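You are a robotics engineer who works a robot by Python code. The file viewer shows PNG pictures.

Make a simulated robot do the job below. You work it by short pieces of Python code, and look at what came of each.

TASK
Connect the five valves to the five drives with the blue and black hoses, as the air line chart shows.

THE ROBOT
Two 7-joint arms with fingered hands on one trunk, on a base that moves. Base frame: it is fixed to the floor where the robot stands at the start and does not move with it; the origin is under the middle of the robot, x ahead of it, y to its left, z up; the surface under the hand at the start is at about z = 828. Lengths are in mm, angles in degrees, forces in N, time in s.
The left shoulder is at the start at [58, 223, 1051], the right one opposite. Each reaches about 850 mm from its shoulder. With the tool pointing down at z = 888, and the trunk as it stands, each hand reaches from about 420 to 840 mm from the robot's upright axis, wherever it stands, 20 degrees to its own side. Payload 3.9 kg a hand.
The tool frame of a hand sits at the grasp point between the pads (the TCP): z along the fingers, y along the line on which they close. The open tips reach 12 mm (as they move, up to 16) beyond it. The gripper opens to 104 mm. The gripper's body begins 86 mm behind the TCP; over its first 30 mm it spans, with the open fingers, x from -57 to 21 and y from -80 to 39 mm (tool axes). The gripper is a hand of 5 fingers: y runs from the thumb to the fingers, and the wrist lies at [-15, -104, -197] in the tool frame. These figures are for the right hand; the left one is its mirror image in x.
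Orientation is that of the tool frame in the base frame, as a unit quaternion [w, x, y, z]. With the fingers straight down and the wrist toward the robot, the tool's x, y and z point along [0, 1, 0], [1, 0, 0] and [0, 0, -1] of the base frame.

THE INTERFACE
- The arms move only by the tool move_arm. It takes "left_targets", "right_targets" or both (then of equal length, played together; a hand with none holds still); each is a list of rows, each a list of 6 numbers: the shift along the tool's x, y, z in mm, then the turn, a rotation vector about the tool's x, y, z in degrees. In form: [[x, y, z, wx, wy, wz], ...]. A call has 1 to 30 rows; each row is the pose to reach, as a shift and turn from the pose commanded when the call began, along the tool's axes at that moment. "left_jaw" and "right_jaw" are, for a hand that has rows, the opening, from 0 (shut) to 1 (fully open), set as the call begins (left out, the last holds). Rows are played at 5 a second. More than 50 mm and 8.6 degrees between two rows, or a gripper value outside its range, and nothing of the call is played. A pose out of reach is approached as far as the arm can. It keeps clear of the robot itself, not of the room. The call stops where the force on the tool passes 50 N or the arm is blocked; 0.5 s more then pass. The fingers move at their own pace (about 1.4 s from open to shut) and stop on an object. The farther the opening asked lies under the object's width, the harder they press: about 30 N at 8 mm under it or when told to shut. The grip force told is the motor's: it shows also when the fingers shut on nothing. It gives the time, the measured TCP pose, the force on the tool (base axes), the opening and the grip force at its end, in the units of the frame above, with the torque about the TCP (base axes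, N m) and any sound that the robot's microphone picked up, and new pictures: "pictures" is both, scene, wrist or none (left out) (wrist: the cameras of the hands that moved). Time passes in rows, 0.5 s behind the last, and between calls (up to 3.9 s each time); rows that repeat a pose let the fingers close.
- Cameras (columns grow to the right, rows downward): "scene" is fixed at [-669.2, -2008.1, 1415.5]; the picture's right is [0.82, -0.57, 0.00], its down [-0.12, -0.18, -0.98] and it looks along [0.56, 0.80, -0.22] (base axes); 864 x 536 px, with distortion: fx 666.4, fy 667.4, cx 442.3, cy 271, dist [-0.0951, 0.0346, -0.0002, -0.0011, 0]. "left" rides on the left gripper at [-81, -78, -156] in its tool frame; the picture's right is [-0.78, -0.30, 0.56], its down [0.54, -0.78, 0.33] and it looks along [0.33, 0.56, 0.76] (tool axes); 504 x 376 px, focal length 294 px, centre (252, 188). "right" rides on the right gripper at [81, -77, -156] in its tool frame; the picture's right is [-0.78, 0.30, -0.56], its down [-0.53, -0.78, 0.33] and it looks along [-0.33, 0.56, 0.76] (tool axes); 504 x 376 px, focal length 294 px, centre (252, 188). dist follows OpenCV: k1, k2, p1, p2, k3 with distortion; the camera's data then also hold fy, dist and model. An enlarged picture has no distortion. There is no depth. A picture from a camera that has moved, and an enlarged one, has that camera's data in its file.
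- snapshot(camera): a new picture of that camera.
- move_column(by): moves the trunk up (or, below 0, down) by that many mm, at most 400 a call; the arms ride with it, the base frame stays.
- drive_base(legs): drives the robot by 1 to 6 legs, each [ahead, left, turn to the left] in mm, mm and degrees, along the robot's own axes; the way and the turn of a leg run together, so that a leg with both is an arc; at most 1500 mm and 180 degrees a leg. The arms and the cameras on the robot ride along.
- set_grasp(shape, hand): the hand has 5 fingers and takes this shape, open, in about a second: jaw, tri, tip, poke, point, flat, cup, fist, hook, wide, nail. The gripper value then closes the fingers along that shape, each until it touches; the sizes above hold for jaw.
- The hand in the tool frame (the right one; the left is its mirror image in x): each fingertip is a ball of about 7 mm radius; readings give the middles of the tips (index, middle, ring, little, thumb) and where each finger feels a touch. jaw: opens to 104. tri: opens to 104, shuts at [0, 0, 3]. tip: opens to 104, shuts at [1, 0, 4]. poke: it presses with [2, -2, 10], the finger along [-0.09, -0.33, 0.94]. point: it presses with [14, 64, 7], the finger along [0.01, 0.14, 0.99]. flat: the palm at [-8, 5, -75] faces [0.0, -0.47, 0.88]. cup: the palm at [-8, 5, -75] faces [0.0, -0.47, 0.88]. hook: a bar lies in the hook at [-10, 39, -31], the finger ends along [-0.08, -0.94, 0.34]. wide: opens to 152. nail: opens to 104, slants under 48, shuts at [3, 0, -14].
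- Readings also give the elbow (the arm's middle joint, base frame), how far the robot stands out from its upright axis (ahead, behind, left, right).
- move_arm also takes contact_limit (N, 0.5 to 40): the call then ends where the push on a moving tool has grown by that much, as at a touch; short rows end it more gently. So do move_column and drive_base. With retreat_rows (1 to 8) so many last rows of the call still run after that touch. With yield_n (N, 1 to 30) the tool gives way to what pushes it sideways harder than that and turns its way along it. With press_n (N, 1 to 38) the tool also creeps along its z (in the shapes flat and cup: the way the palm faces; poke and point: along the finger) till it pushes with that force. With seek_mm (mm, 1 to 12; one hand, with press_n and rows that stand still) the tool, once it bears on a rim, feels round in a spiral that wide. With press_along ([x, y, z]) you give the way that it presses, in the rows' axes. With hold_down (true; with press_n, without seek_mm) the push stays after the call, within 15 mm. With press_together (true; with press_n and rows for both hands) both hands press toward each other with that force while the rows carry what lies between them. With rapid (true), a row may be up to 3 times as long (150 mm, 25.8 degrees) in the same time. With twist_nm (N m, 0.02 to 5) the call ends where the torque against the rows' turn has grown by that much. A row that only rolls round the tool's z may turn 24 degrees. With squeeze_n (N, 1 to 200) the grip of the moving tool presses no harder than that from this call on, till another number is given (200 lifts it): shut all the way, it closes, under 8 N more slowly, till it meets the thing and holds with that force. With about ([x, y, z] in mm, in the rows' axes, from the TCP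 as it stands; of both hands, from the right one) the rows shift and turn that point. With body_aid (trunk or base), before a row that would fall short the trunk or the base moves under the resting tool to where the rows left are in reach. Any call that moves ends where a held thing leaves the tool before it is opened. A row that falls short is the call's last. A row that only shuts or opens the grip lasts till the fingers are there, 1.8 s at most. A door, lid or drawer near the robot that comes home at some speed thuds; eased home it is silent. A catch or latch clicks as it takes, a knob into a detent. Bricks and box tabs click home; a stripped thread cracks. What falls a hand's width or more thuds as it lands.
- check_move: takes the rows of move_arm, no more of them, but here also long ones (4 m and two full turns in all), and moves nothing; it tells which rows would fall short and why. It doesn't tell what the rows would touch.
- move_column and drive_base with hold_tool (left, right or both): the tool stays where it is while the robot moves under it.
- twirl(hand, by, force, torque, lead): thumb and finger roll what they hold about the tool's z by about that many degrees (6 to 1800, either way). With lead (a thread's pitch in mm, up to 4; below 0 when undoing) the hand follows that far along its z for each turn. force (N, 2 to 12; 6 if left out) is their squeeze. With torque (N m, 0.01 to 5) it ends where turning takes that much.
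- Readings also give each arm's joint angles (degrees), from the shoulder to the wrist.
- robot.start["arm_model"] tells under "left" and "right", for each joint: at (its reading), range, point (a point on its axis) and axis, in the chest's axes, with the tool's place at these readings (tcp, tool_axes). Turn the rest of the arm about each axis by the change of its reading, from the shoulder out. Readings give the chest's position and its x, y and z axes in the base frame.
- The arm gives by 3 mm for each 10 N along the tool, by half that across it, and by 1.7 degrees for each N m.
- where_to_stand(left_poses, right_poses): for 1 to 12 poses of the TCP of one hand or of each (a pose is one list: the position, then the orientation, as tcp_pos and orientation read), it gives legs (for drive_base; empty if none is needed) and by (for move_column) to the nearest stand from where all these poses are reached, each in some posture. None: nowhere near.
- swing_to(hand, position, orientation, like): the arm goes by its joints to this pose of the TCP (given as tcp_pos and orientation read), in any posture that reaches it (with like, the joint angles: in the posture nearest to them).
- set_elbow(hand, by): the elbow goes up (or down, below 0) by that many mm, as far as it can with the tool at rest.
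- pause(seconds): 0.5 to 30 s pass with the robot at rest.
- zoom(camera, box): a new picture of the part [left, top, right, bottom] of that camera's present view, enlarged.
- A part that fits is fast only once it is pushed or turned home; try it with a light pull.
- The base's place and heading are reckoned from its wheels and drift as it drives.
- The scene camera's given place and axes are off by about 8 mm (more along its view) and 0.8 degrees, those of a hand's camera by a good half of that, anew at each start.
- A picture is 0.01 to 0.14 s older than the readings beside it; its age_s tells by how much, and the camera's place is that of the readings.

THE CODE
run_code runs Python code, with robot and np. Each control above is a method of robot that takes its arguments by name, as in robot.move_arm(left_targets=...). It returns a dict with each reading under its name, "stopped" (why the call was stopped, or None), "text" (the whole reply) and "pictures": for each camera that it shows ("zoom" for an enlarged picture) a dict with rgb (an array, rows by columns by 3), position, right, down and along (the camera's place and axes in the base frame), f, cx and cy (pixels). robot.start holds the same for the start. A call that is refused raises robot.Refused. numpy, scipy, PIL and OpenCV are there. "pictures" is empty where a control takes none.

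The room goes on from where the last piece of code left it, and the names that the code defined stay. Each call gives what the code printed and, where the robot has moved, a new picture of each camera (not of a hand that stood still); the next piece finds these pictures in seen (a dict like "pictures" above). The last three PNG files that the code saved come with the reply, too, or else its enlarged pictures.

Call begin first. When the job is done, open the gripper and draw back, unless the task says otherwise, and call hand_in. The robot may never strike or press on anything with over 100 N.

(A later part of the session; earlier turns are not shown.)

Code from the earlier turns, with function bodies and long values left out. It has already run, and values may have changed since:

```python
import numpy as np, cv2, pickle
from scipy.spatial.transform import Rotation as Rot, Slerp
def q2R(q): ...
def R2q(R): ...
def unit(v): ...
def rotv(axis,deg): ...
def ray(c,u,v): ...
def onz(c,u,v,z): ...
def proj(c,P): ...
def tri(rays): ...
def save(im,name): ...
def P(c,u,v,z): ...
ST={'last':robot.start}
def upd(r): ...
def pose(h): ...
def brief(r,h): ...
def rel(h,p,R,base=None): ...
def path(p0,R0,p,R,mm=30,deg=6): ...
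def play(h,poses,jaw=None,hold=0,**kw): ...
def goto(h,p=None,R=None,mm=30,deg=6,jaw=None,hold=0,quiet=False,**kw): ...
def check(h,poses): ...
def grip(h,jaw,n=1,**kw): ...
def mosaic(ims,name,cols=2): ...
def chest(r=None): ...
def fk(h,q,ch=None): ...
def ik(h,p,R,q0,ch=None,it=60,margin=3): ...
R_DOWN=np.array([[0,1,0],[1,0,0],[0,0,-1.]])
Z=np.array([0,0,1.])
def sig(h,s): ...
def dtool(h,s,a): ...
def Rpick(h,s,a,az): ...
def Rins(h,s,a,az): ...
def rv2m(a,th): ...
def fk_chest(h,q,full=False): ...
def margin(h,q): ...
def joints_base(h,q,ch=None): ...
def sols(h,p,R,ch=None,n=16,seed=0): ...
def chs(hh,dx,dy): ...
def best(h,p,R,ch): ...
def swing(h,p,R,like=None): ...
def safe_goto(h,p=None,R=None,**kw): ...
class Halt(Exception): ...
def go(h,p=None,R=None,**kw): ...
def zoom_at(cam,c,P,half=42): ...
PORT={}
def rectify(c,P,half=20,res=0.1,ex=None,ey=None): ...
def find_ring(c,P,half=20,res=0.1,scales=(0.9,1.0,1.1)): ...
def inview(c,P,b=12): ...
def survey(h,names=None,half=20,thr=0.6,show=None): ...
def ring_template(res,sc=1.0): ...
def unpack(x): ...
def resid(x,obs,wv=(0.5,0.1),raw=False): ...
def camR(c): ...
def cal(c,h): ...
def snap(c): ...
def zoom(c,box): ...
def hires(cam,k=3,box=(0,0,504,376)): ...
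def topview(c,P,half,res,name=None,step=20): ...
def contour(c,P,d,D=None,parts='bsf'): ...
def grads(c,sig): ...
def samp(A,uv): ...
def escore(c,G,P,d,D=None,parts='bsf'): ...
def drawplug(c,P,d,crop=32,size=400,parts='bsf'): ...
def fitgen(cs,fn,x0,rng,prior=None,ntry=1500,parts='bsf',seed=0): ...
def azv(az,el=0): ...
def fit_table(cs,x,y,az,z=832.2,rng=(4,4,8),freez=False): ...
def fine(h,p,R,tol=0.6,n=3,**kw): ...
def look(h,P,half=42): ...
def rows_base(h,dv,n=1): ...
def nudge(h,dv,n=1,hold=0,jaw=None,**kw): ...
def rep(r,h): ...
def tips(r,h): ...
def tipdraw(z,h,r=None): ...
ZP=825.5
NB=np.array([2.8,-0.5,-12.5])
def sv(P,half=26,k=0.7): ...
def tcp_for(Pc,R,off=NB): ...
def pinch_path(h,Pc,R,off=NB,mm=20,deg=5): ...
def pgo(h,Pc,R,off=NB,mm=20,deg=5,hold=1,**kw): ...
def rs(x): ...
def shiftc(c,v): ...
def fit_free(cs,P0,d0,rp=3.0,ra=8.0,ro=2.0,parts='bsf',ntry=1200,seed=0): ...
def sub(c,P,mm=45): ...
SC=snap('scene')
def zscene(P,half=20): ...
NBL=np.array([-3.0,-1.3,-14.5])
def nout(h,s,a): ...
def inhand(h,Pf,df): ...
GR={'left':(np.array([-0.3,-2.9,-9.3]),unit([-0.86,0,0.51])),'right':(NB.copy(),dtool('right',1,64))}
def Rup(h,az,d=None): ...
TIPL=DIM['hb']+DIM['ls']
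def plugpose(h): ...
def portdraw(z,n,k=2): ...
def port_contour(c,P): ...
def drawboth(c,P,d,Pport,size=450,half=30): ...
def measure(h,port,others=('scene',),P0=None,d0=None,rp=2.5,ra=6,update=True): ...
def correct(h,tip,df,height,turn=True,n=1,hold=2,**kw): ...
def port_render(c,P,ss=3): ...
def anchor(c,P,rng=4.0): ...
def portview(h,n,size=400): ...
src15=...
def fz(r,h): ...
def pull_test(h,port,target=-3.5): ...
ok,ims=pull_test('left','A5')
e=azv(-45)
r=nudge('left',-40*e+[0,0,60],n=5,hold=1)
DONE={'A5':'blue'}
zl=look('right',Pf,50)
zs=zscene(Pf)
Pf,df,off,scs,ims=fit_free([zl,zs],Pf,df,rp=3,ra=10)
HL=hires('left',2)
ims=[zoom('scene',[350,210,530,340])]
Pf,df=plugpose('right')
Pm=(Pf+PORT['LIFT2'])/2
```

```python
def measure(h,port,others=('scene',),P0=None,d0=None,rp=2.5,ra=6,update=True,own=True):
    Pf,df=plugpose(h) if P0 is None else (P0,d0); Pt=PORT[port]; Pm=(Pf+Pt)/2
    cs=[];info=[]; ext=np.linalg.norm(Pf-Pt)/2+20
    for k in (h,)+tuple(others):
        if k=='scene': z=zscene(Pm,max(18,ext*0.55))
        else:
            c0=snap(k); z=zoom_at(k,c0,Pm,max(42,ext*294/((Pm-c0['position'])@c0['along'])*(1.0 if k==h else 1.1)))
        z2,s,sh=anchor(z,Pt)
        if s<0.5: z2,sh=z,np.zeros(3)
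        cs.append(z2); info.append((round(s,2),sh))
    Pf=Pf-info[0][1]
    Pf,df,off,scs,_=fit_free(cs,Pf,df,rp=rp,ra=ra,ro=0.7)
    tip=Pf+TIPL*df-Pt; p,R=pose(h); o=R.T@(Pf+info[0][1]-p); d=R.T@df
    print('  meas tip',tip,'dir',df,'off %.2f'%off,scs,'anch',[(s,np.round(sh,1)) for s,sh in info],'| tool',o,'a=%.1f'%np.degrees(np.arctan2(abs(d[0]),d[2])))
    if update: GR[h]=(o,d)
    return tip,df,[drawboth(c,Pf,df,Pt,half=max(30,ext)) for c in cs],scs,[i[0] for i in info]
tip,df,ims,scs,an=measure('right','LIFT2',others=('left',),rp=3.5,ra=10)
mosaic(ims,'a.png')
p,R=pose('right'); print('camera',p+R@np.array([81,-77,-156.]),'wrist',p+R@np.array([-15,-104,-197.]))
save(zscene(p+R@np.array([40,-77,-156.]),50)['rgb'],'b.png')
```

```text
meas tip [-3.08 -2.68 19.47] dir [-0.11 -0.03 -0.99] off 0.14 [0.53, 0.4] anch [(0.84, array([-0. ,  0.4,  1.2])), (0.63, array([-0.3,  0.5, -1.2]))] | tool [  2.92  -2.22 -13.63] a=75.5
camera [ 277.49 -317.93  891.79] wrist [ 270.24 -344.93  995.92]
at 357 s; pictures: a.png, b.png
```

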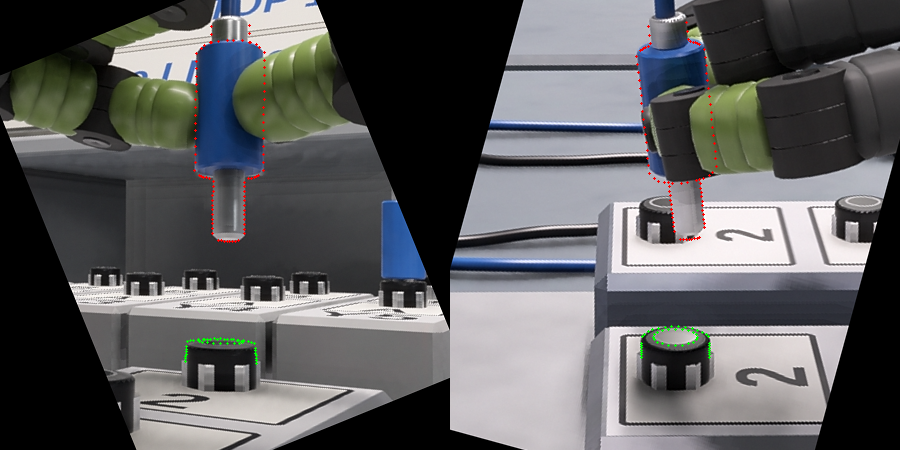

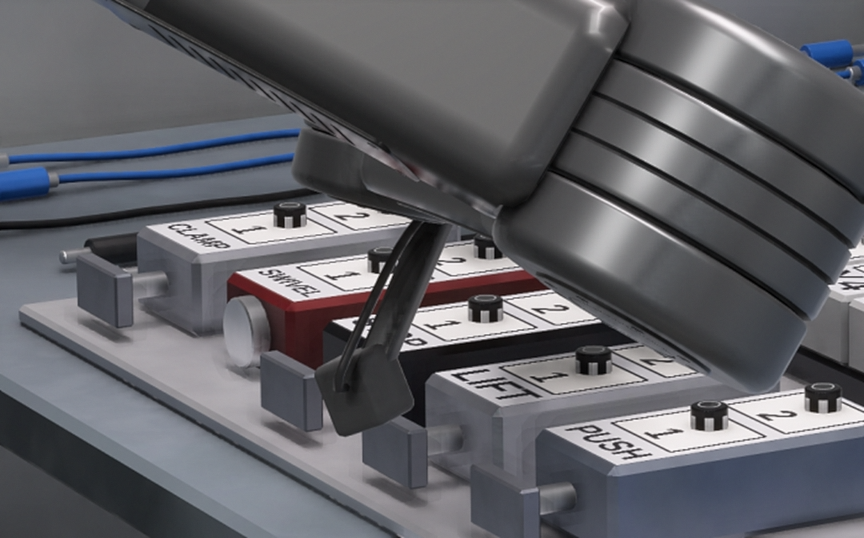

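```python
r=correct('right',tip,unit([-0.02,df[1],-1]),3.0,n=3); rep(r,'right')
tip,df,ims,scs,an=measure('right','LIFT2',others=('left',)); tiles=list(ims)
r=correct('right',tip,df,1.5,turn=False); rep(r,'right')
tip,df,ims,scs,an=measure('right','LIFT2',others=('left',)); tiles+=ims
mosaic(tiles,'a.png',4)
```

```text
t 358.5 pos [459.5, -253.1, 897.3] F [-0.39, -0.19, -0.23] T [0.0, -0.04, -0.01] open 5.1 grip 13.0 
  meas tip [-0.1   0.19  4.03] dir [-0.09 -0.   -1.  ] off 0.83 [0.54, 0.4] anch [(0.81, array([ 0.4, -1.1, -0.3])), (0.63, array([-0.3,  0.5, -1.2]))] | tool [  2.54  -4.31 -12.17] a=75.5
t 359.2 pos [460.7, -253.9, 896.5] F [-0.36, 0.69, -0.08] T [0.0, 0.01, -0.02] open 5.1 grip 13.5 
  meas tip [ 0.5  -0.09  1.42] dir [-0.09 -0.   -1.  ] off 0.60 [0.54, 0.41] anch [(0.82, array([ 0.5, -1.5,  1.2])), (0.65, array([-0.3,  0.4, -1.1]))] | tool [  3.04  -4.2  -12.58] a=75.4
at 359 s; pictures: scene, right, a.png
```

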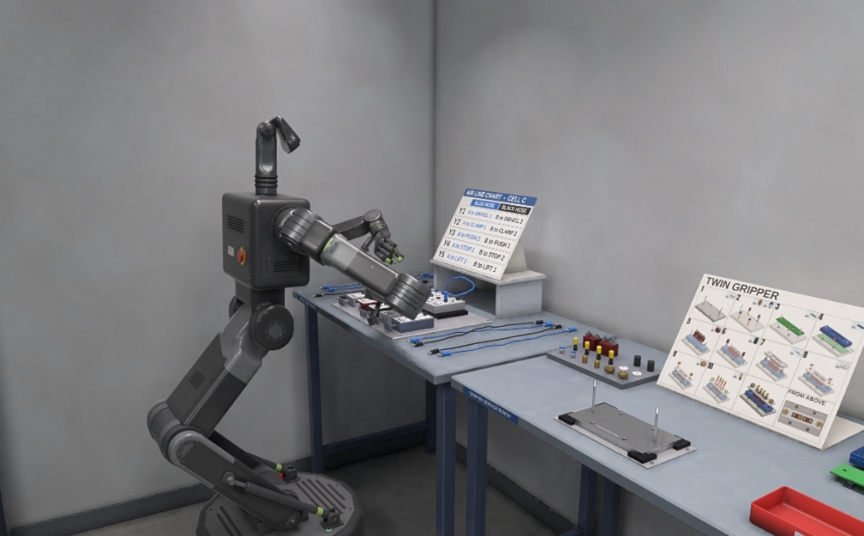

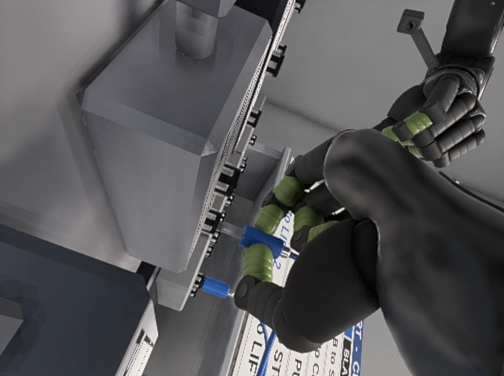

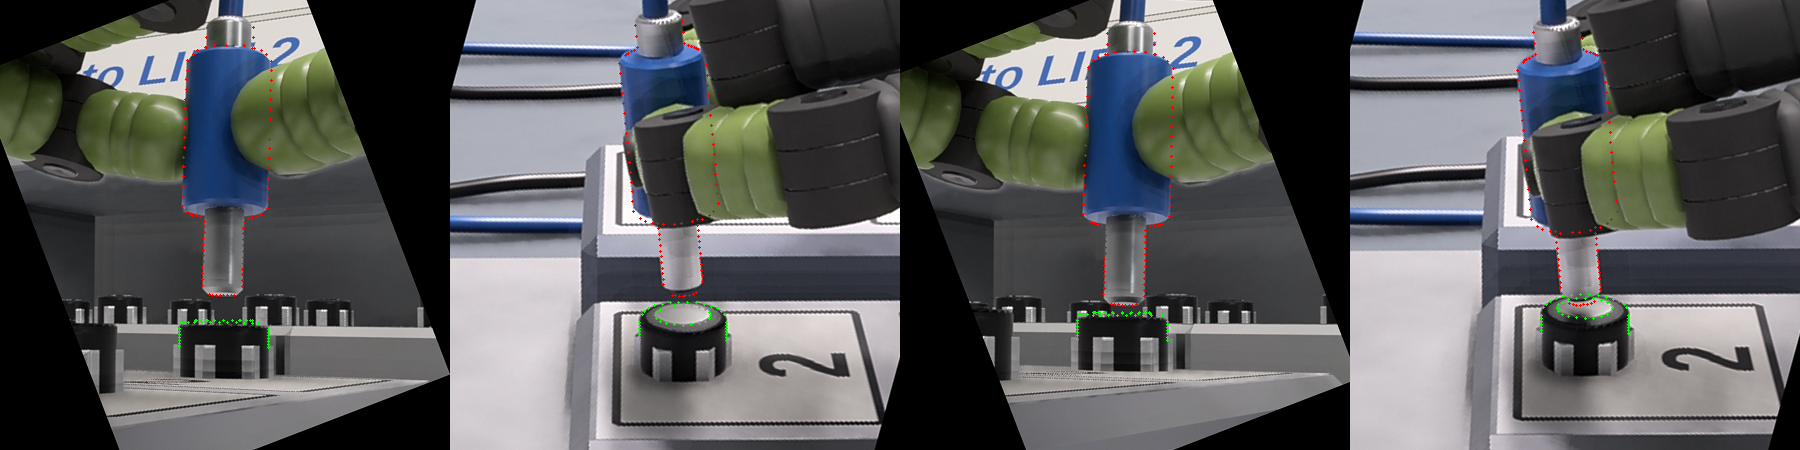

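```python
for dv in ([-0.4,0,-2.5],[-0.9,0,-2],[-1.0,0,-2],[-0.5,0,-1.5]):
    r=nudge('right',dv,n=1,hold=2); rep(r,'right')
    if fz(r,'right')[2]>4: break
tip,df,ims,scs,an=measure('right','LIFT2',others=('left',),rp=3); tiles=list(ims)
mosaic(tiles,'a.png',4)
```

```text
t 360.1 pos [460.0, -254.1, 892.9] F [-0.01, 0.0, 0.17] T [-0.02, 0.01, 0.01] open 5.1 grip 13.2 
t 360.8 pos [458.7, -253.9, 890.2] F [0.74, -0.13, 1.28] T [-0.03, -0.02, -0.01] open 5.1 grip 13.5 
t 362.0 pos [457.8, -253.3, 889.5] F [0.99, 0.55, 2.58] T [0.03, -0.01, 0.01] open 4.5 grip 30.3 
t 362.7 pos [458.2, -253.8, 889.3] F [2.06, 0.61, 4.22] T [0.04, 0.01, -0.02] open 4.3 grip 29.9 
  meas tip [-0.7  -0.19 -4.63] dir [-0.03 -0.05 -1.  ] off -0.45 [0.44, 0.22] anch [(0.78, array([ 0.4, -1.5,  1.7])), (0.7, array([ 0.7,  0.1, -0.4]))] | tool [  1.59  -3.08 -13.41] a=72.1
at 363 s; pictures: scene, right, a.png
```

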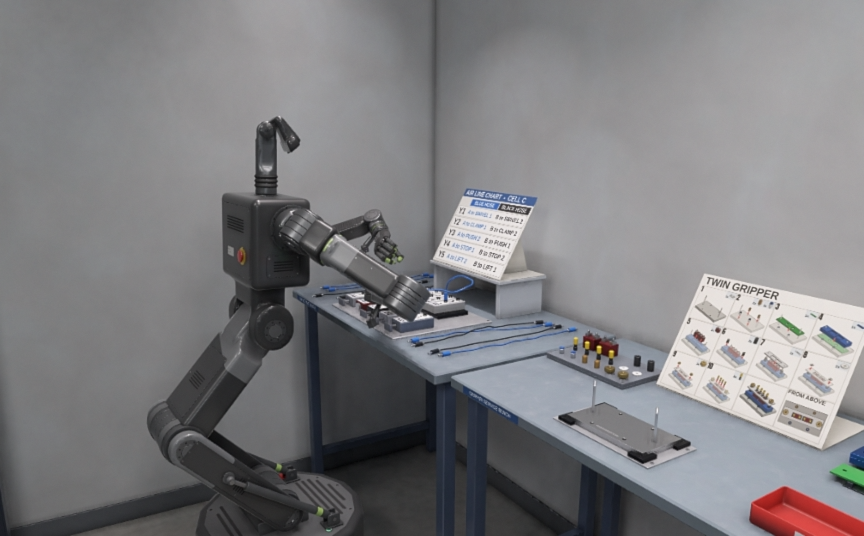

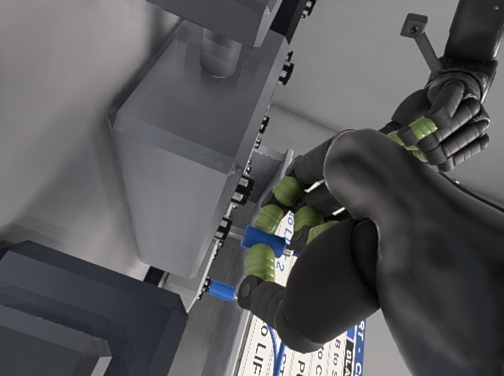

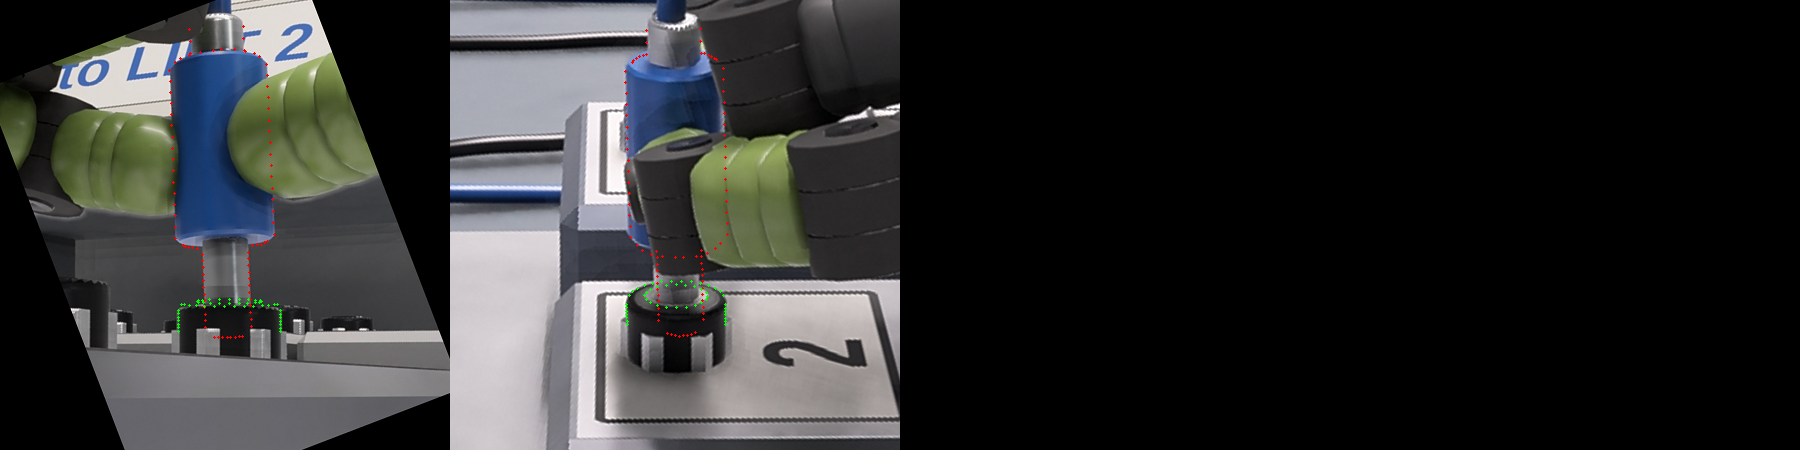

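```python
def turn_about(h,axis,deg,pt,dv=(0,0,0),n=4,hold=2,**kw):
    p,R=pose(h); w=R@np.array(pt); rows=[]; rv=unit(axis)*np.radians(deg)
    for i in range(1,n+1):
        f=i/n; Q=Rot.from_rotvec(rv*f).as_matrix(); rows.append([float(x) for x in np.r_[R.T@(w-Q@w+f*np.array(dv,float)),np.degrees(R.T@rv*f)]])
    return upd(robot.move_arm(**{h+'_targets':rows+rows[-1:]*hold},**kw))
r=nudge('right',[0.8,0.2,0],n=1,hold=3,jaw=0,squeeze_n=8); rep(r,'right')
for i in range(2):
    r=turn_about('right',azv(85),5,[3.5,-2,-14],dv=[0,0,-0.7],n=3); rep(r,'right'); tips(r,'right')
tip,df,ims,scs,an=measure('right','LIFT2',others=('left',),rp=3,P0=PORT['LIFT2']+[0,0,19.5],d0=-Z); tiles=list(ims)
mosaic(tiles,'a.png',2)
```

```text
t 364.0 pos [457.8, -254.7, 887.8] F [1.24, 0.4, 3.86] T [0.02, 0.03, 0.01] open 5.2 grip 8.4 
t 365.3 pos [456.4, -252.5, 886.6] F [0.23, -0.69, 0.58] T [0.03, 0.02, 0.02] open 6.1 grip 3.2 
   tips [4.3, 9.1, -12.4] [2.3, -12.8, -14.8] touch [[3.6, 4.0, -13.0], None, None, None, [2.7, -7.9, -13.9]]
t 366.8 pos [456.4, -253.0, 884.3] F [0.31, -0.6, 2.38] T [0.0, 0.03, -0.01] open 5.9 grip 8.1 
   tips [4.3, 9.1, -12.4] [2.3, -12.8, -14.8] touch [[3.6, 4.0, -14.2], None, None, None, [2.7, -8.5, -13.1]]
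  meas tip [-1.77  0.61 -9.9 ] dir [-0.09  0.   -1.  ] off 0.09 [0.27, 0.23] anch [(0.78, array([ 0.2, -0.6, -0.6])), (0.73, array([ 0.8,  0.1, -0.5]))] | tool [  5.09  -3.57 -10.03] a=65.8
at 367 s; pictures: scene, right, a.png
```

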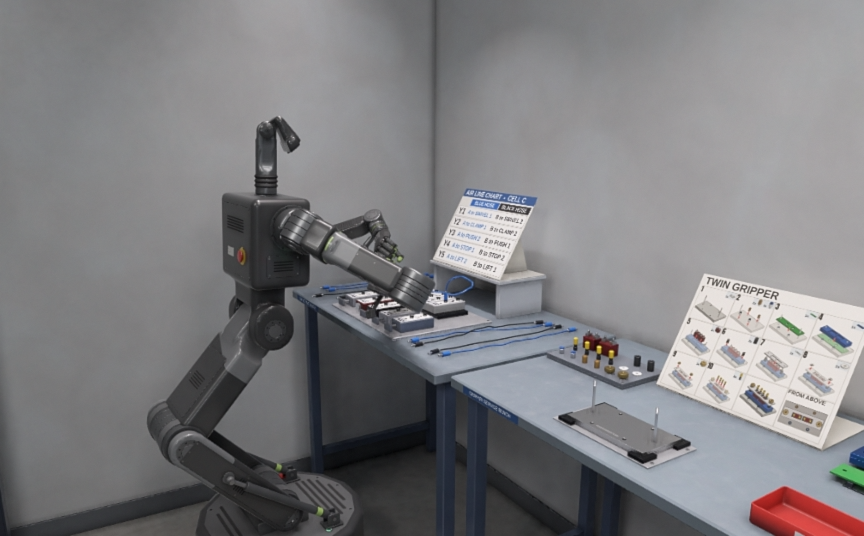

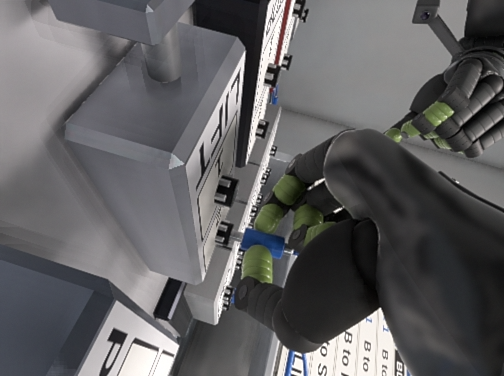

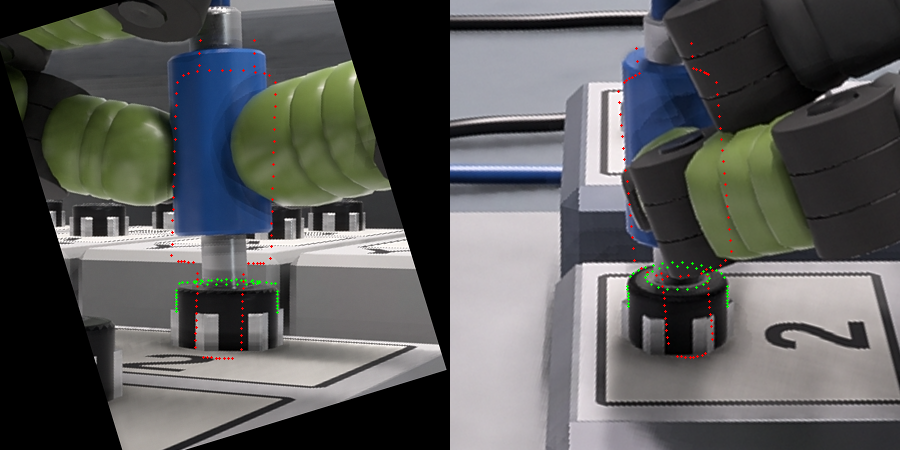

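```python
src16 = r'''
def push_home(h,squeeze=24,fmax=21,nmax=30):
    r=grip(h,0,n=4,squeeze_n=squeeze); F=fz(r,h); log=[]; snapd=False
    for i in range(nmax):
        lat=np.clip(F[:2]*0.45,-0.8,0.8)*(np.abs(F[:2])>0.5)
        r=nudge(h,[lat[0],lat[1],-2.0 if F[2]<9 else -1.5],n=1,hold=2); F=fz(r,h)
        log.append('%.1f/%.1f,%.1f,%.1f/%.1f'%(r[h+'_tcp_pos'][2],*F,r[h+'_opening']))
        hd=[l for l in r['text'].split('\n') if l.startswith('heard')]
        if hd: log.append(hd[0]); snapd=snapd or 'snap' in hd[0]
        if r['stopped'] or 'leant' in r['text']: rep(r,h); break
        if snapd and F[2]>13: break
        if F[2]>fmax: break
    print('  push',' | '.join(log)); tips(r,h)
    return snapd
def portview(h,n,size=400,cams=None):
    Pm=PORT[n]+[0,0,12]; out=[]
    for k in (cams or (h,'scene')):
        z=zscene(Pm,18) if k=='scene' else look(k,Pm,58 if k==h else 42)
        u0=proj(z,Pm); sc=z['f']/((Pm-z['position'])@z['along']); k=size/(2*26*sc)
        up=proj(z,Pm+Z)-u0; ang=np.arctan2(up[0],-up[1]); Rm=np.array([[np.cos(ang),np.sin(ang)],[-np.sin(ang),np.cos(ang)]])*k
        out.append(cv2.warpAffine(z['rgb'],np.c_[Rm,size/2-Rm@u0],(size,size),flags=cv2.INTER_CUBIC))
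    return out
'''
open('h16.py','w').write(src16); exec(src16)
sn=push_home('right',squeeze=26); print(sn)
ims=portview('right','LIFT2',cams=('right','left'))
if sn:
    ok,im2=pull_test('right','LIFT2'); print(ok); ims+=im2[:1]
mosaic(ims,'a.png',4)
```

```text
push 884.5/1.4,-0.1,4.2/4.5 | 882.9/0.8,0.2,6.7/4.5 | 881.6/0.1,-1.2,9.6/4.6 | 881.1/-0.0,-1.2,12.1/4.8 | 880.8/-0.1,-1.0,12.3/4.8 | 879.7/0.1,0.4,13.5/4.9 | 878.7/1.0,0.1,14.7/4.9 | 876.1/-0.1,0.1,11.2/5.1 | heard: snap | 876.0/0.1,-0.4,14.1/5.1
   tips [4.0, 8.0, -13.2] [1.9, -11.6, -16.5] touch [[5.5, 3.9, -12.4], None, None, None, [3.1, -6.4, -13.0]]
True
  pull [(5.0, np.float64(5.5), 876.6), (4.0, np.float64(0.4), 877.5), (1.9, np.float64(-2.2), 877.8), (1.0, np.float64(-6.4), 877.9)]
t 379.1 pos [458.7, -256.0, 877.4] F [-1.22, -0.46, -2.32] T [-0.06, -0.02, -0.02] open 4.8 grip 26.6 
True
at 379 s; pictures: scene, right, a.png
```

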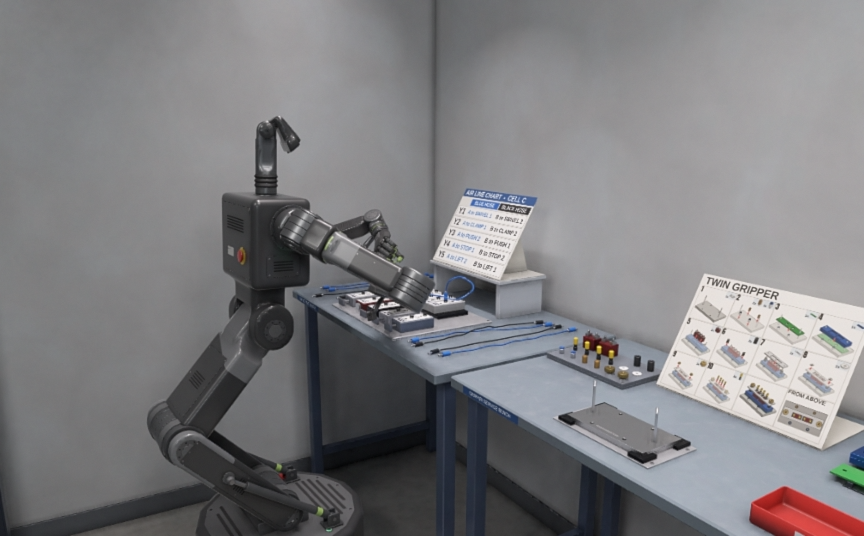

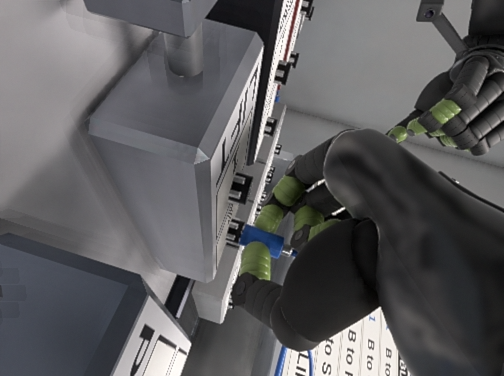

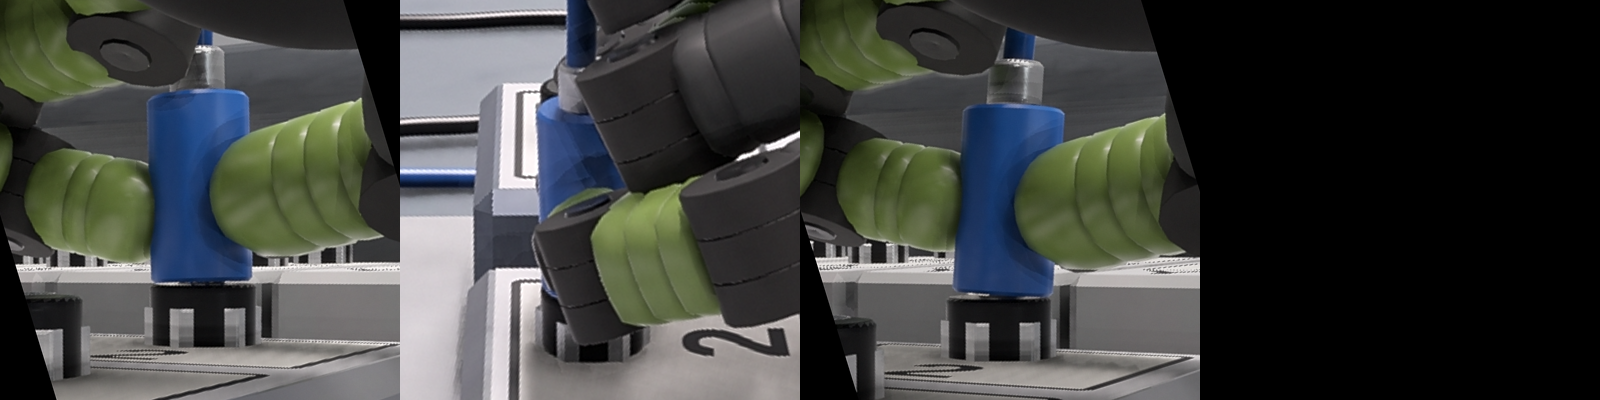

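```python
DONE['LIFT2']='blue'
def release(h,az,back=25,up=70):
    r=grip(h,0.21,n=3,squeeze_n=200); e=azv(az)
    r=nudge(h,-back*e+[0,0,10],n=4,contact_limit=5); rep(r,h); print(r.get(h+'_touch'))
    if r['stopped']: raise Halt('release')
    r=nudge(h,-20*e+[0,0,up],n=5,hold=1); rep(r,h); print(r.get(h+'_touch'))
release('right',-5)
pgo('right',[430,-400,1040],Rins('right',1,25,40))
pgo('right',[450,-400,1060],R_DOWN); upd(robot.pause(seconds=0.5))
HR=hires('right',2); save(HR['rgb'],'a.png')
HS=zoom('scene',[380,230,560,342]); save(HS['rgb'],'b.png')
```

```text
t 382.7 pos [434.3, -253.2, 886.2] F [-0.2, -0.3, 0.7] T [0.01, 0.02, 0.02] open 22.6 grip 0.0 
None
t 384.0 pos [413.4, -251.8, 957.7] F [0.9, -0.3, -0.9] T [0.01, -0.01, 0.0] open 22.6 grip 0.0 
None
t 387.0 pos [435.7, -394.4, 1029.7] F [-0.5, -0.2, -0.6] T [0.0, 0.02, -0.04] open 22.6 grip 0.0 
   J [100.7, 62.8, -92.9, 97.7, 134.6, -76.4, -107.4] elbow [186.5, -673.9, 1195.0]
t 392.8 pos [449.8, -404.0, 1047.9] F [-0.2, 0.2, 0.1] T [-0.02, -0.02, 0.0] open 22.6 grip 0.1 
   J [117.1, 61.4, -103.9, 123.7, 71.0, -73.4, 65.7] elbow [183.8, -671.3, 1240.2]
at 393 s; pictures: scene, right, a.png, b.png
```

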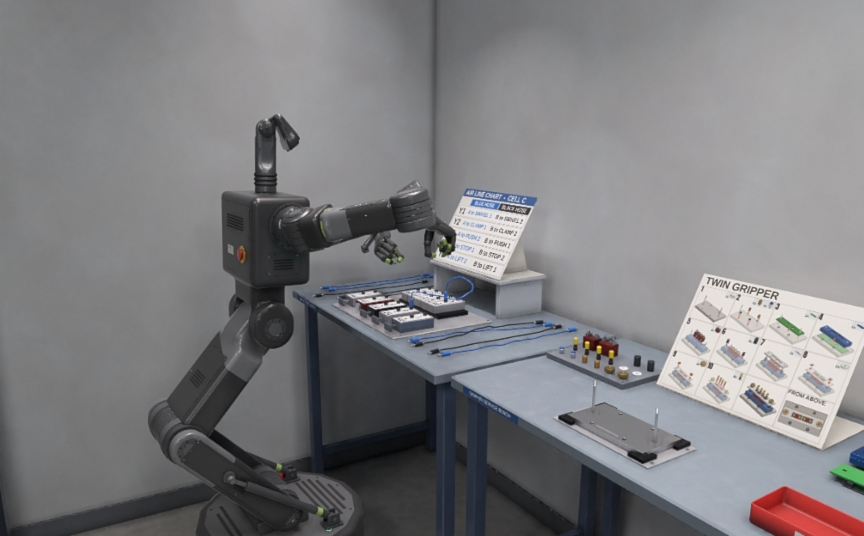

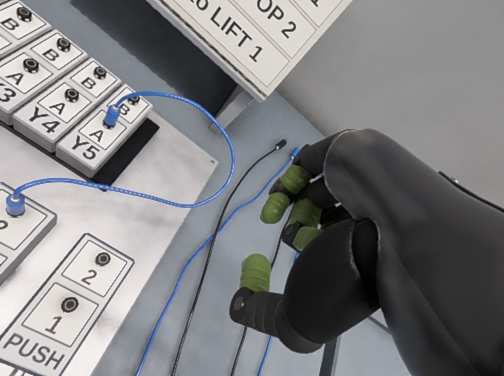

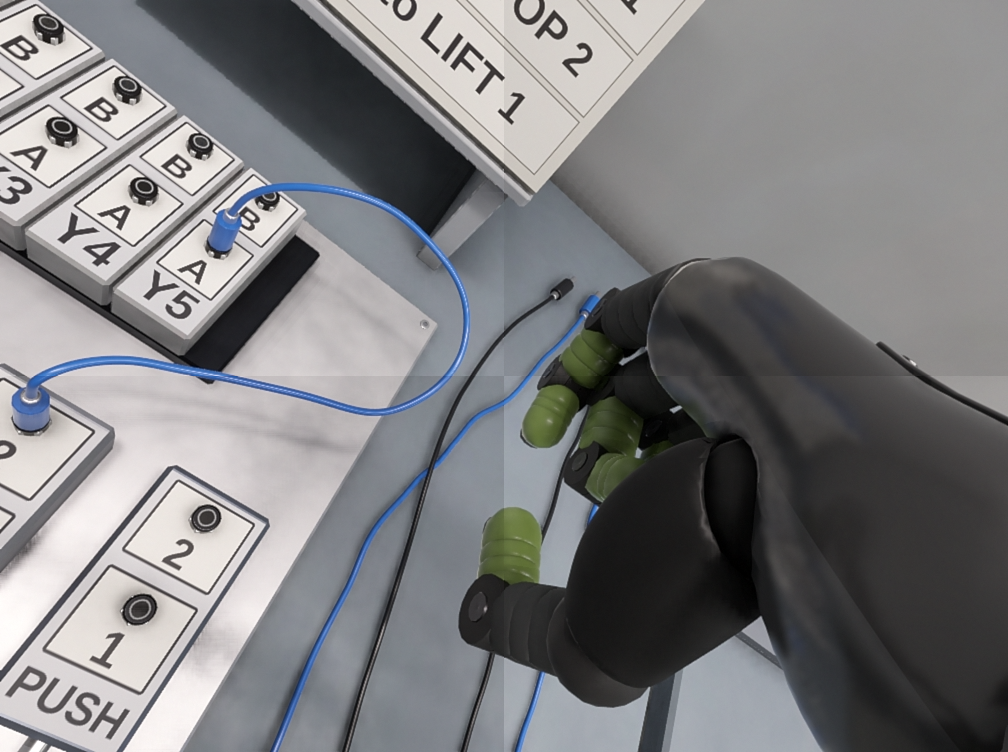

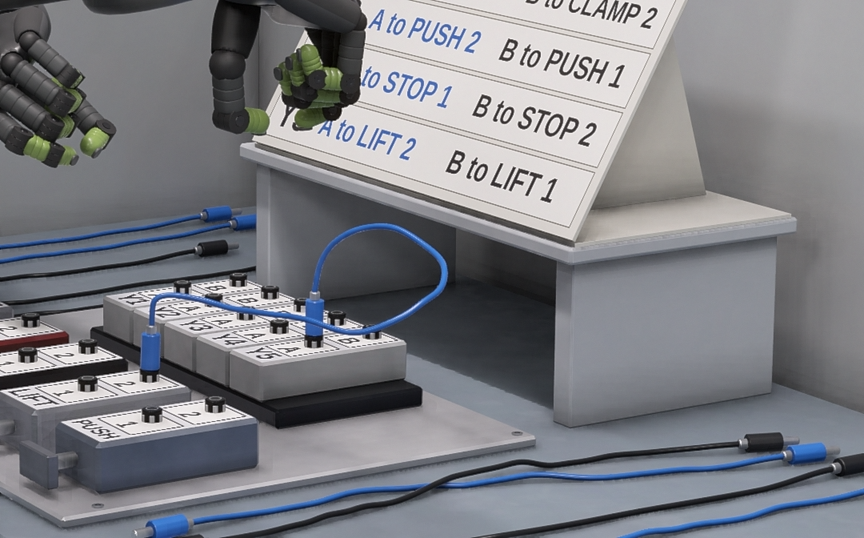

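```python
print('shelf FR top',tri([ray(HS,573,250),ray(HR,528,199)]))
print('chart BR',tri([ray(HS,576,241),ray(HR,536,190)]))
print('leg FR bottom',tri([ray(HS,568,426),ray(HR,433,269)]))
zt=tri([ray(HS,573,250),ray(HR,528,199)])[0][2]
print('shelf FL',onz(HS,241,147,zt))
print('hose pts',[tri([ray(HS,*a),ray(HR,*b)]) for a,b in (((315,293),(230,215)),((152,328),(31,394)))])
for a in (15,25):
  for az in (-35,-45,-55):
    Rr=Rins('left',-1,a,az)
    print(a,az,best('left',tcp_for(PORT['B5']+[0,0,13],Rr,[-3,-1.5,-7.5]),Rr,None)); print('     air',best('left',tcp_for([500,-220,970],Rr,[-3,-1.5,-7.5]),Rr,None))
```

```text
shelf FR top (array([ 690.67, -400.99,  947.54]), [1.3071220816479279, 1.307122081648042])
chart BR (array([ 693.75, -400.99,  954.01]), [0.5409705674203313, 0.5409705674206126])
leg FR bottom (array([ 699.14, -390.75,  821.19]), [0.39915171969365904, 0.39915171969370855])
shelf FL [717.83  37.28 947.54]
hose pts [(array([ 571.64, -267.36,  907.69]), [1.0643232779788259, 1.0643232779785685]), (array([ 446.54, -254.97,  898.11]), [0.32842324478230966, 0.3284232447823852])]
15 -35  | none                                      | none                                     
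     air  | m  8 [  92    0  -94   87   56 -107  143] | m  7 [  91    0  -93   87 -125  108  -38]
15 -45  | m  8 [ 84 -15 -98  43  49 -79 117]        | m  8 [  76  -15  -79   43 -151   84  -70]
     air  | m  4 [  81    3  -82   92   40 -111  127] | m  6 [  83    4  -84   92 -137  109  -51]
15 -55  | m 13 [ 75 -10 -79  50  29 -80 103]        | m 11 [  74  -10  -77   51 -153   81  -78]
     air  | m 19 [ 93   7 -95  96  52 -96 128]        | m  7 [  76    6  -76   96 -146  108  -65]
25 -35  | m  9 [ 75 -14 -84  48  27 -86 128]        | m  9 [  74  -14  -82   48 -155   86  -53]
     air  | m  6 [  85    3  -88   95   42 -109  147] | m  8 [  88    3  -92   95 -134  107  -30]
25 -45  | m 15 [ 80  -8 -93  56  36 -78 127]        | m  9 [  74   -8  -82   56 -155   81  -59]
     air  | m  5 [  73    6  -77   99   28 -110  129] | m  7 [  76    7  -79   99 -150  108  -49]
25 -55  | m 19 [  85   -4 -102   61   44  -68  124] | m 10 [  73   -4  -81   61 -154   76  -67]
     air  | m 19 [ 84  12 -88 103  38 -96 131]        | m 11 [  72   10  -75  103 -153  103  -60]
at 393 s; pictures: none, as the robot has not moved
```

```python
EDGE_L=np.array([-3.0,-1.7,-7.6])
c0,C0=chest()
def b1(h,P,R,off,ch):
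    o=[x for x in sols(h,tcp_for(P,R,off),R,ch,n=12) if x[1][5]<15]
    return 'm%3.0f %s'%(o[0][0],np.round(o[0][1]).astype(int)) if o else 'none'
for dx,dy in ((0,-50),(0,-90),(-40,-60),(30,-70)):
    ch=(c0+[dx,dy,0],C0); print('==',dx,dy)
    print('B5 L',b1('left',PORT['B5']+[0,0,13],Rins('left',-1,22,-50),EDGE_L,ch),' B4 I',b1('left',PORT['B4']+[0,0,13],Rins('left',1,57,-45),EDGE_L,ch))
    print('air L',b1('left',[540,-250,970],Rins('left',-1,22,-55),EDGE_L,ch))
    for n in ('LIFT1','STOP1','PUSH1'):
        print(n,b1('right',PORT[n]+[0,0,13],Rins('right',1,62,-5),NB,ch),end='  ')
    print()
```

```text
== 0 -50
B5 L m 24 [  86    1 -102   67   45  -73  125]  B4 I m 28 [  56    5  -26   48   85  -77 -144]
air L m 31 [ 95  13 -99  95  49 -84 130]
LIFT1 m 13 [  86   31 -128  131  -20  -67   38]  STOP1 m 22 [  70   21 -108  122  -12  -69   20]  PUSH1 m  9 [ 54  60 -94 135 -21 -43  11]  
== 0 -90
B5 L m 31 [  88    8 -104   73   46  -72  127]  B4 I m 26 [  55   10  -26   49   88  -79 -146]
air L m 33 [  97   19 -101  100   50  -82  130]
LIFT1 m 16 [  66   31 -106  128  -15  -65   17]  STOP1 m 27 [  72   13 -110  117   -9  -71   23]  PUSH1 m 10 [ 30  49 -68 134 -10 -47 -12]  
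== -40 -60
B5 L m 21 [ 73  -2 -76  55  26 -75 107]  B4 I m 10 [  71   -1  -23   14   86  -78 -162]
air L m 33 [ 104   10 -112   87   59  -71  131]
LIFT1 m 20 [  65   38 -100  124  -13  -54   13]  STOP1 m 29 [  71   20 -105  115   -9  -62   19]  PUSH1 m 15 [ 34  53 -66 129  -3 -38 -13]  
== 30 -70
B5 L m 31 [ 84   8 -98  78  40 -79 128]  B4 I m 33 [  50   11  -27   61   87  -77 -139]
air L m 23 [ 88  18 -92 104  44 -92 129]
LIFT1 m 11 [  64   35 -108  133  -20  -68   16]  STOP1 m 21 [  71   15 -111  123  -12  -76   23]  PUSH1 m  5 [ 25  55 -67 139 -15 -46 -10]
at 393 s; pictures: none, as the robot has not moved
```

```python
src17 = r'''
SCT={'R':np.eye(3),'t':np.zeros(3)}
_cal0=cal
def cal(c,h):
    if c.get('cal'): return c
    c=_cal0(c,h)
    if h=='scene':
        Q=SCT['R']; c={**c,'position':Q@c['position']+SCT['t'],'right':Q@c['right'],'down':Q@c['down'],'along':Q@c['along']}
    return c
def relocate(h,names=None,half=9,apply=True):
    global SC
    c=snap(h); A_=[];B_=[]
    for n in (names or PORT):
        if n in DONE or not inview(c,PORT[n]): continue
        z=zoom_at(h,c,PORT[n]); s,Q,sc,ij,im=find_ring(z,PORT[n],half+6,scales=(1.0,))
        if s>0.75: A_.append(PORT[n].copy()); B_.append(Q)
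    A_=np.array(A_);B_=np.array(B_); ca=A_.mean(0); cb=B_.mean(0)
    a=A_-ca;b=B_-cb; th=np.arctan2((a[:,0]*b[:,1]-a[:,1]*b[:,0]).sum(),(a[:,:2]*b[:,:2]).sum())
    if len(A_)<3 or np.abs(a).max()<40: th=0
    Q=rotv(Z,np.degrees(th)); t=cb-Q@ca; res=np.abs(A_@Q.T+t-B_).max()
    print('relocate n',len(A_),'shift',cb-ca,'turn %.2f'%np.degrees(th),'res %.2f'%res)
    if apply and res<1.0:
        for n in PORT: PORT[n]=Q@PORT[n]+t
        SCT['R']=Q@SCT['R']; SCT['t']=Q@SCT['t']+t; SC=snap('scene')
'''
open('h17.py','w').write(src17); exec(src17)
pgo('left',[490,-20,1060],Rins('left',1,35,-60),off=NBL)
pgo('right',[450,-280,1090],R_DOWN)
r=upd(robot.drive_base(legs=[[0,-70,0]])); print(r['stopped'],r['robot x, y, heading'],r['right_tcp_pos'],r['left_tcp_pos'])
upd(robot.pause(seconds=0.5)); relocate('right')
```

```text
t 395.6 pos [494.3, -29.6, 1049.5] F [0.4, -1.1, -0.6] T [-0.03, -0.01, 0.01] open 22.0 grip 0.1 
   J [74.4, 36.8, -49.1, 77.8, 117.3, -100.2, -115.5] elbow [284.2, 239.5, 1101.1]
t 397.5 pos [452.1, -281.3, 1077.3] F [1.1, 0.6, 0.2] T [0.03, -0.03, -0.01] open 22.6 grip 0.1 
   J [119.0, 39.5, -100.1, 119.3, 74.6, -79.7, 82.3] elbow [258.0, -587.0, 1286.4]
None [2.3, -237.0, 0.0] [452.1, -349.0, 1076.6] [494.4, -97.3, 1050.0]
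relocate n 10 shift [-1.73  0.69  0.  ] turn 0.01 res 0.09
at 400 s; pictures: scene, right, left, 912_zoom.png, 913_zoom.png, 914_zoom.png
```

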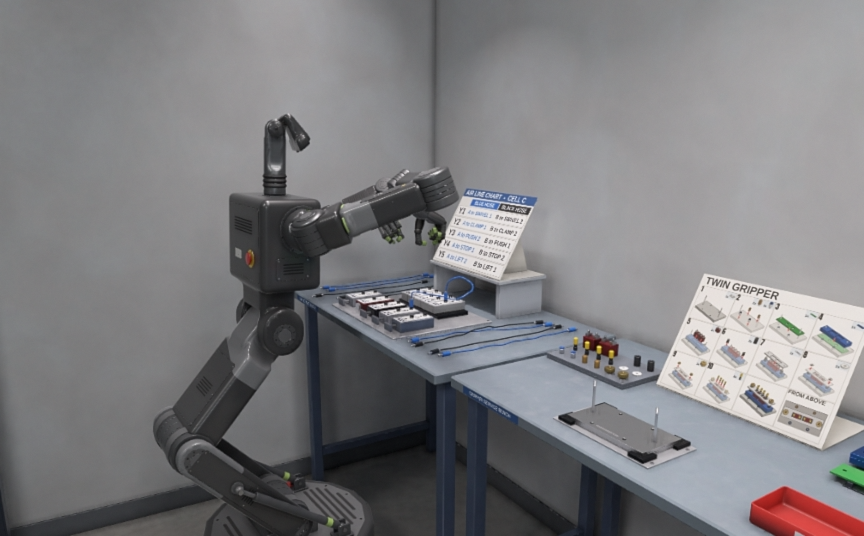

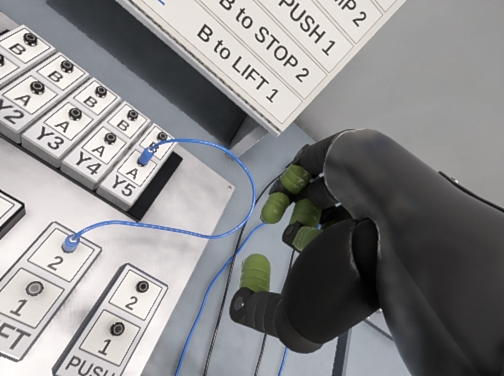

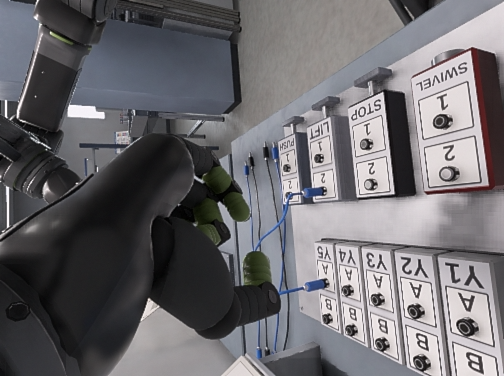

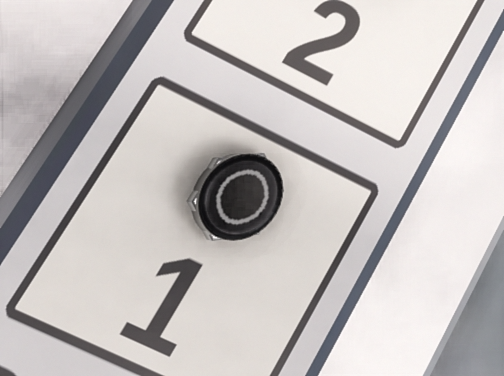

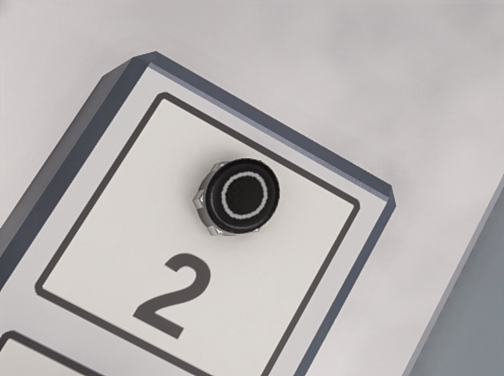

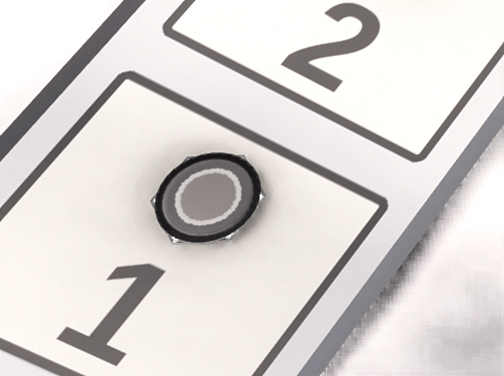

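```python
pgo('right',[430,-480,1040],rotv(Z,40)@R_DOWN)
upd(robot.set_grasp(shape='tip',hand='right'))
pgo('right',[400,-560,930],Rpick('right',1,64,177),jaw=0.23); upd(robot.pause(seconds=0.5))
H=hires('right',2); topview(H,[345,-530,ZP],(130,60),0.25,'a.png',step=10);
```

```text
t 402.3 pos [430.4, -483.7, 1026.5] F [0.2, -0.2, -0.2] T [0.05, 0.02, -0.02] open 22.6 grip 0.1 
   J [110.6, 72.1, -100.8, 118.8, 93.6, -56.2, 7.6] elbow [139.1, -767.1, 1206.8]
t 406.6 pos [398.7, -558.7, 918.8] F [-0.6, -0.6, 0.8] T [-0.03, 0.0, -0.01] open 23.5 grip 0.1 
   J [91.0, 59.7, -102.5, 77.0, 135.7, -87.4, -67.6] elbow [206.1, -734.3, 1160.4]
at 407 s; pictures: scene, right, a.png
```

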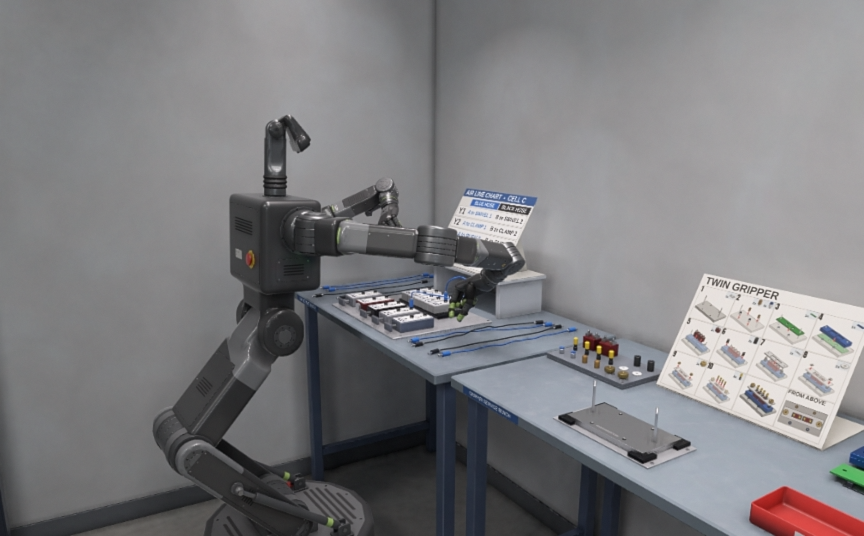

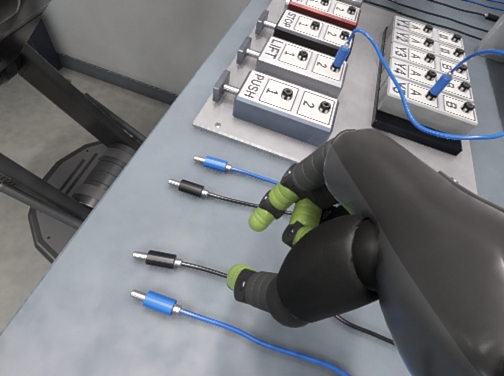

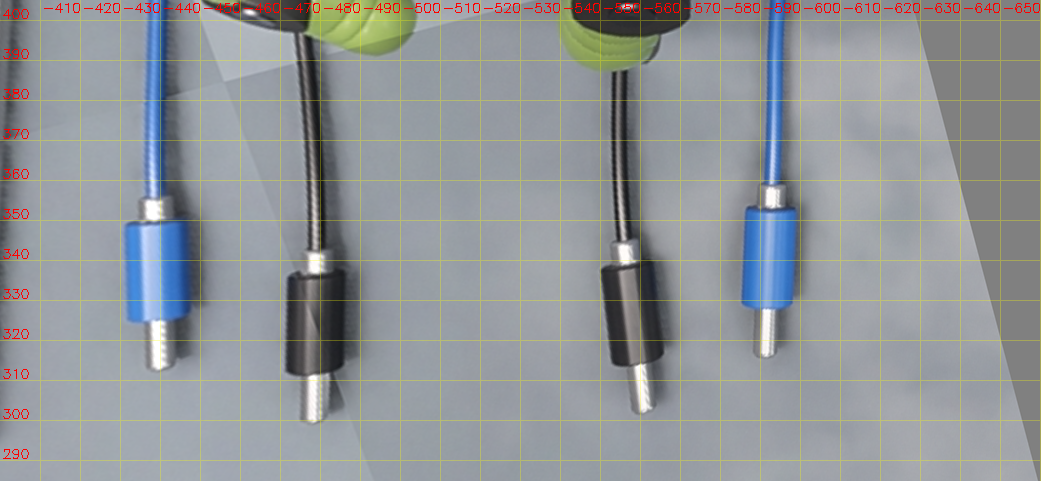

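```python
TB=np.array([0.2,-0.7,3.6])
def slide(h,x,y,az,dv,a=66,z=831.8):
    R=Rpick(h,1,a,az); P=np.array([x,y,z])
    pgo(h,P+[0,0,28],R,off=TB,jaw=0.23,hold=2)
    r=play(h,pinch_path(h,P,R,TB,mm=4),contact_limit=3); rep(r,h)
    if r['stopped']: print(r.get(h+'_touch')); 
    dv=np.array(dv,float); L=np.linalg.norm(dv)
    r=nudge(h,dv*(L+6)/L,n=int(L/3)+2,contact_limit=5); rep(r,h)
    r=nudge(h,-dv*5/L,n=1); r=nudge(h,[0,0,30],n=3)
slide('right',344,-594,178,[0,-34,0])
slide('right',328,-480,180,[0,-21,0])
pgo('right',[400,-570,930],Rpick('right',1,64,177),jaw=0.23); upd(robot.pause(seconds=0.5))
H=hires('right',2); topview(H,[345,-530,ZP],(130,60),0.25,'a.png',step=10);
```

```text
t 408.8 pos [344.7, -592.9, 861.4] F [0.06, -0.06, -0.34] T [-0.02, 0.0, -0.02] open 23.5 grip 0.0 
   J [84.8, 68.4, -104.6, 84.3, 132.1, -80.9, -75.5] elbow [157.6, -761.6, 1150.7]
t 410.7 pos [346.1, -594.4, 836.3] F [-0.2, -0.7, 0.1] T [-0.02, -0.03, 0.01] open 23.5 grip 0.0 
t 413.8 pos [346.5, -633.6, 835.2] F [-0.1, 0.1, 0.3] T [-0.01, 0.01, 0.01] open 23.6 grip 0.1 
t 418.2 pos [328.9, -478.4, 863.8] F [0.1, 0.29, 0.02] T [0.02, 0.01, 0.01] open 23.6 grip 0.0 
   J [86.4, 63.0, -105.4, 100.3, 129.2, -68.4, -59.9] elbow [188.2, -745.4, 1143.8]
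t 420.2 pos [329.8, -479.4, 835.9] F [-0.2, 0.1, 0.2] T [-0.01, -0.01, 0.01] open 23.6 grip 0.0 
t 422.4 pos [329.9, -507.0, 834.5] F [0.4, -0.2, 0.6] T [0.01, 0.0, 0.0] open 23.6 grip 0.0 
t 425.7 pos [396.6, -571.0, 918.2] F [0.0, -0.5, -1.0] T [-0.01, 0.0, 0.03] open 23.6 grip 0.0 
   J [89.4, 60.5, -100.8, 75.6, 135.1, -88.6, -68.7] elbow [200.5, -738.1, 1159.9]
at 426 s; pictures: scene, right, a.png
```

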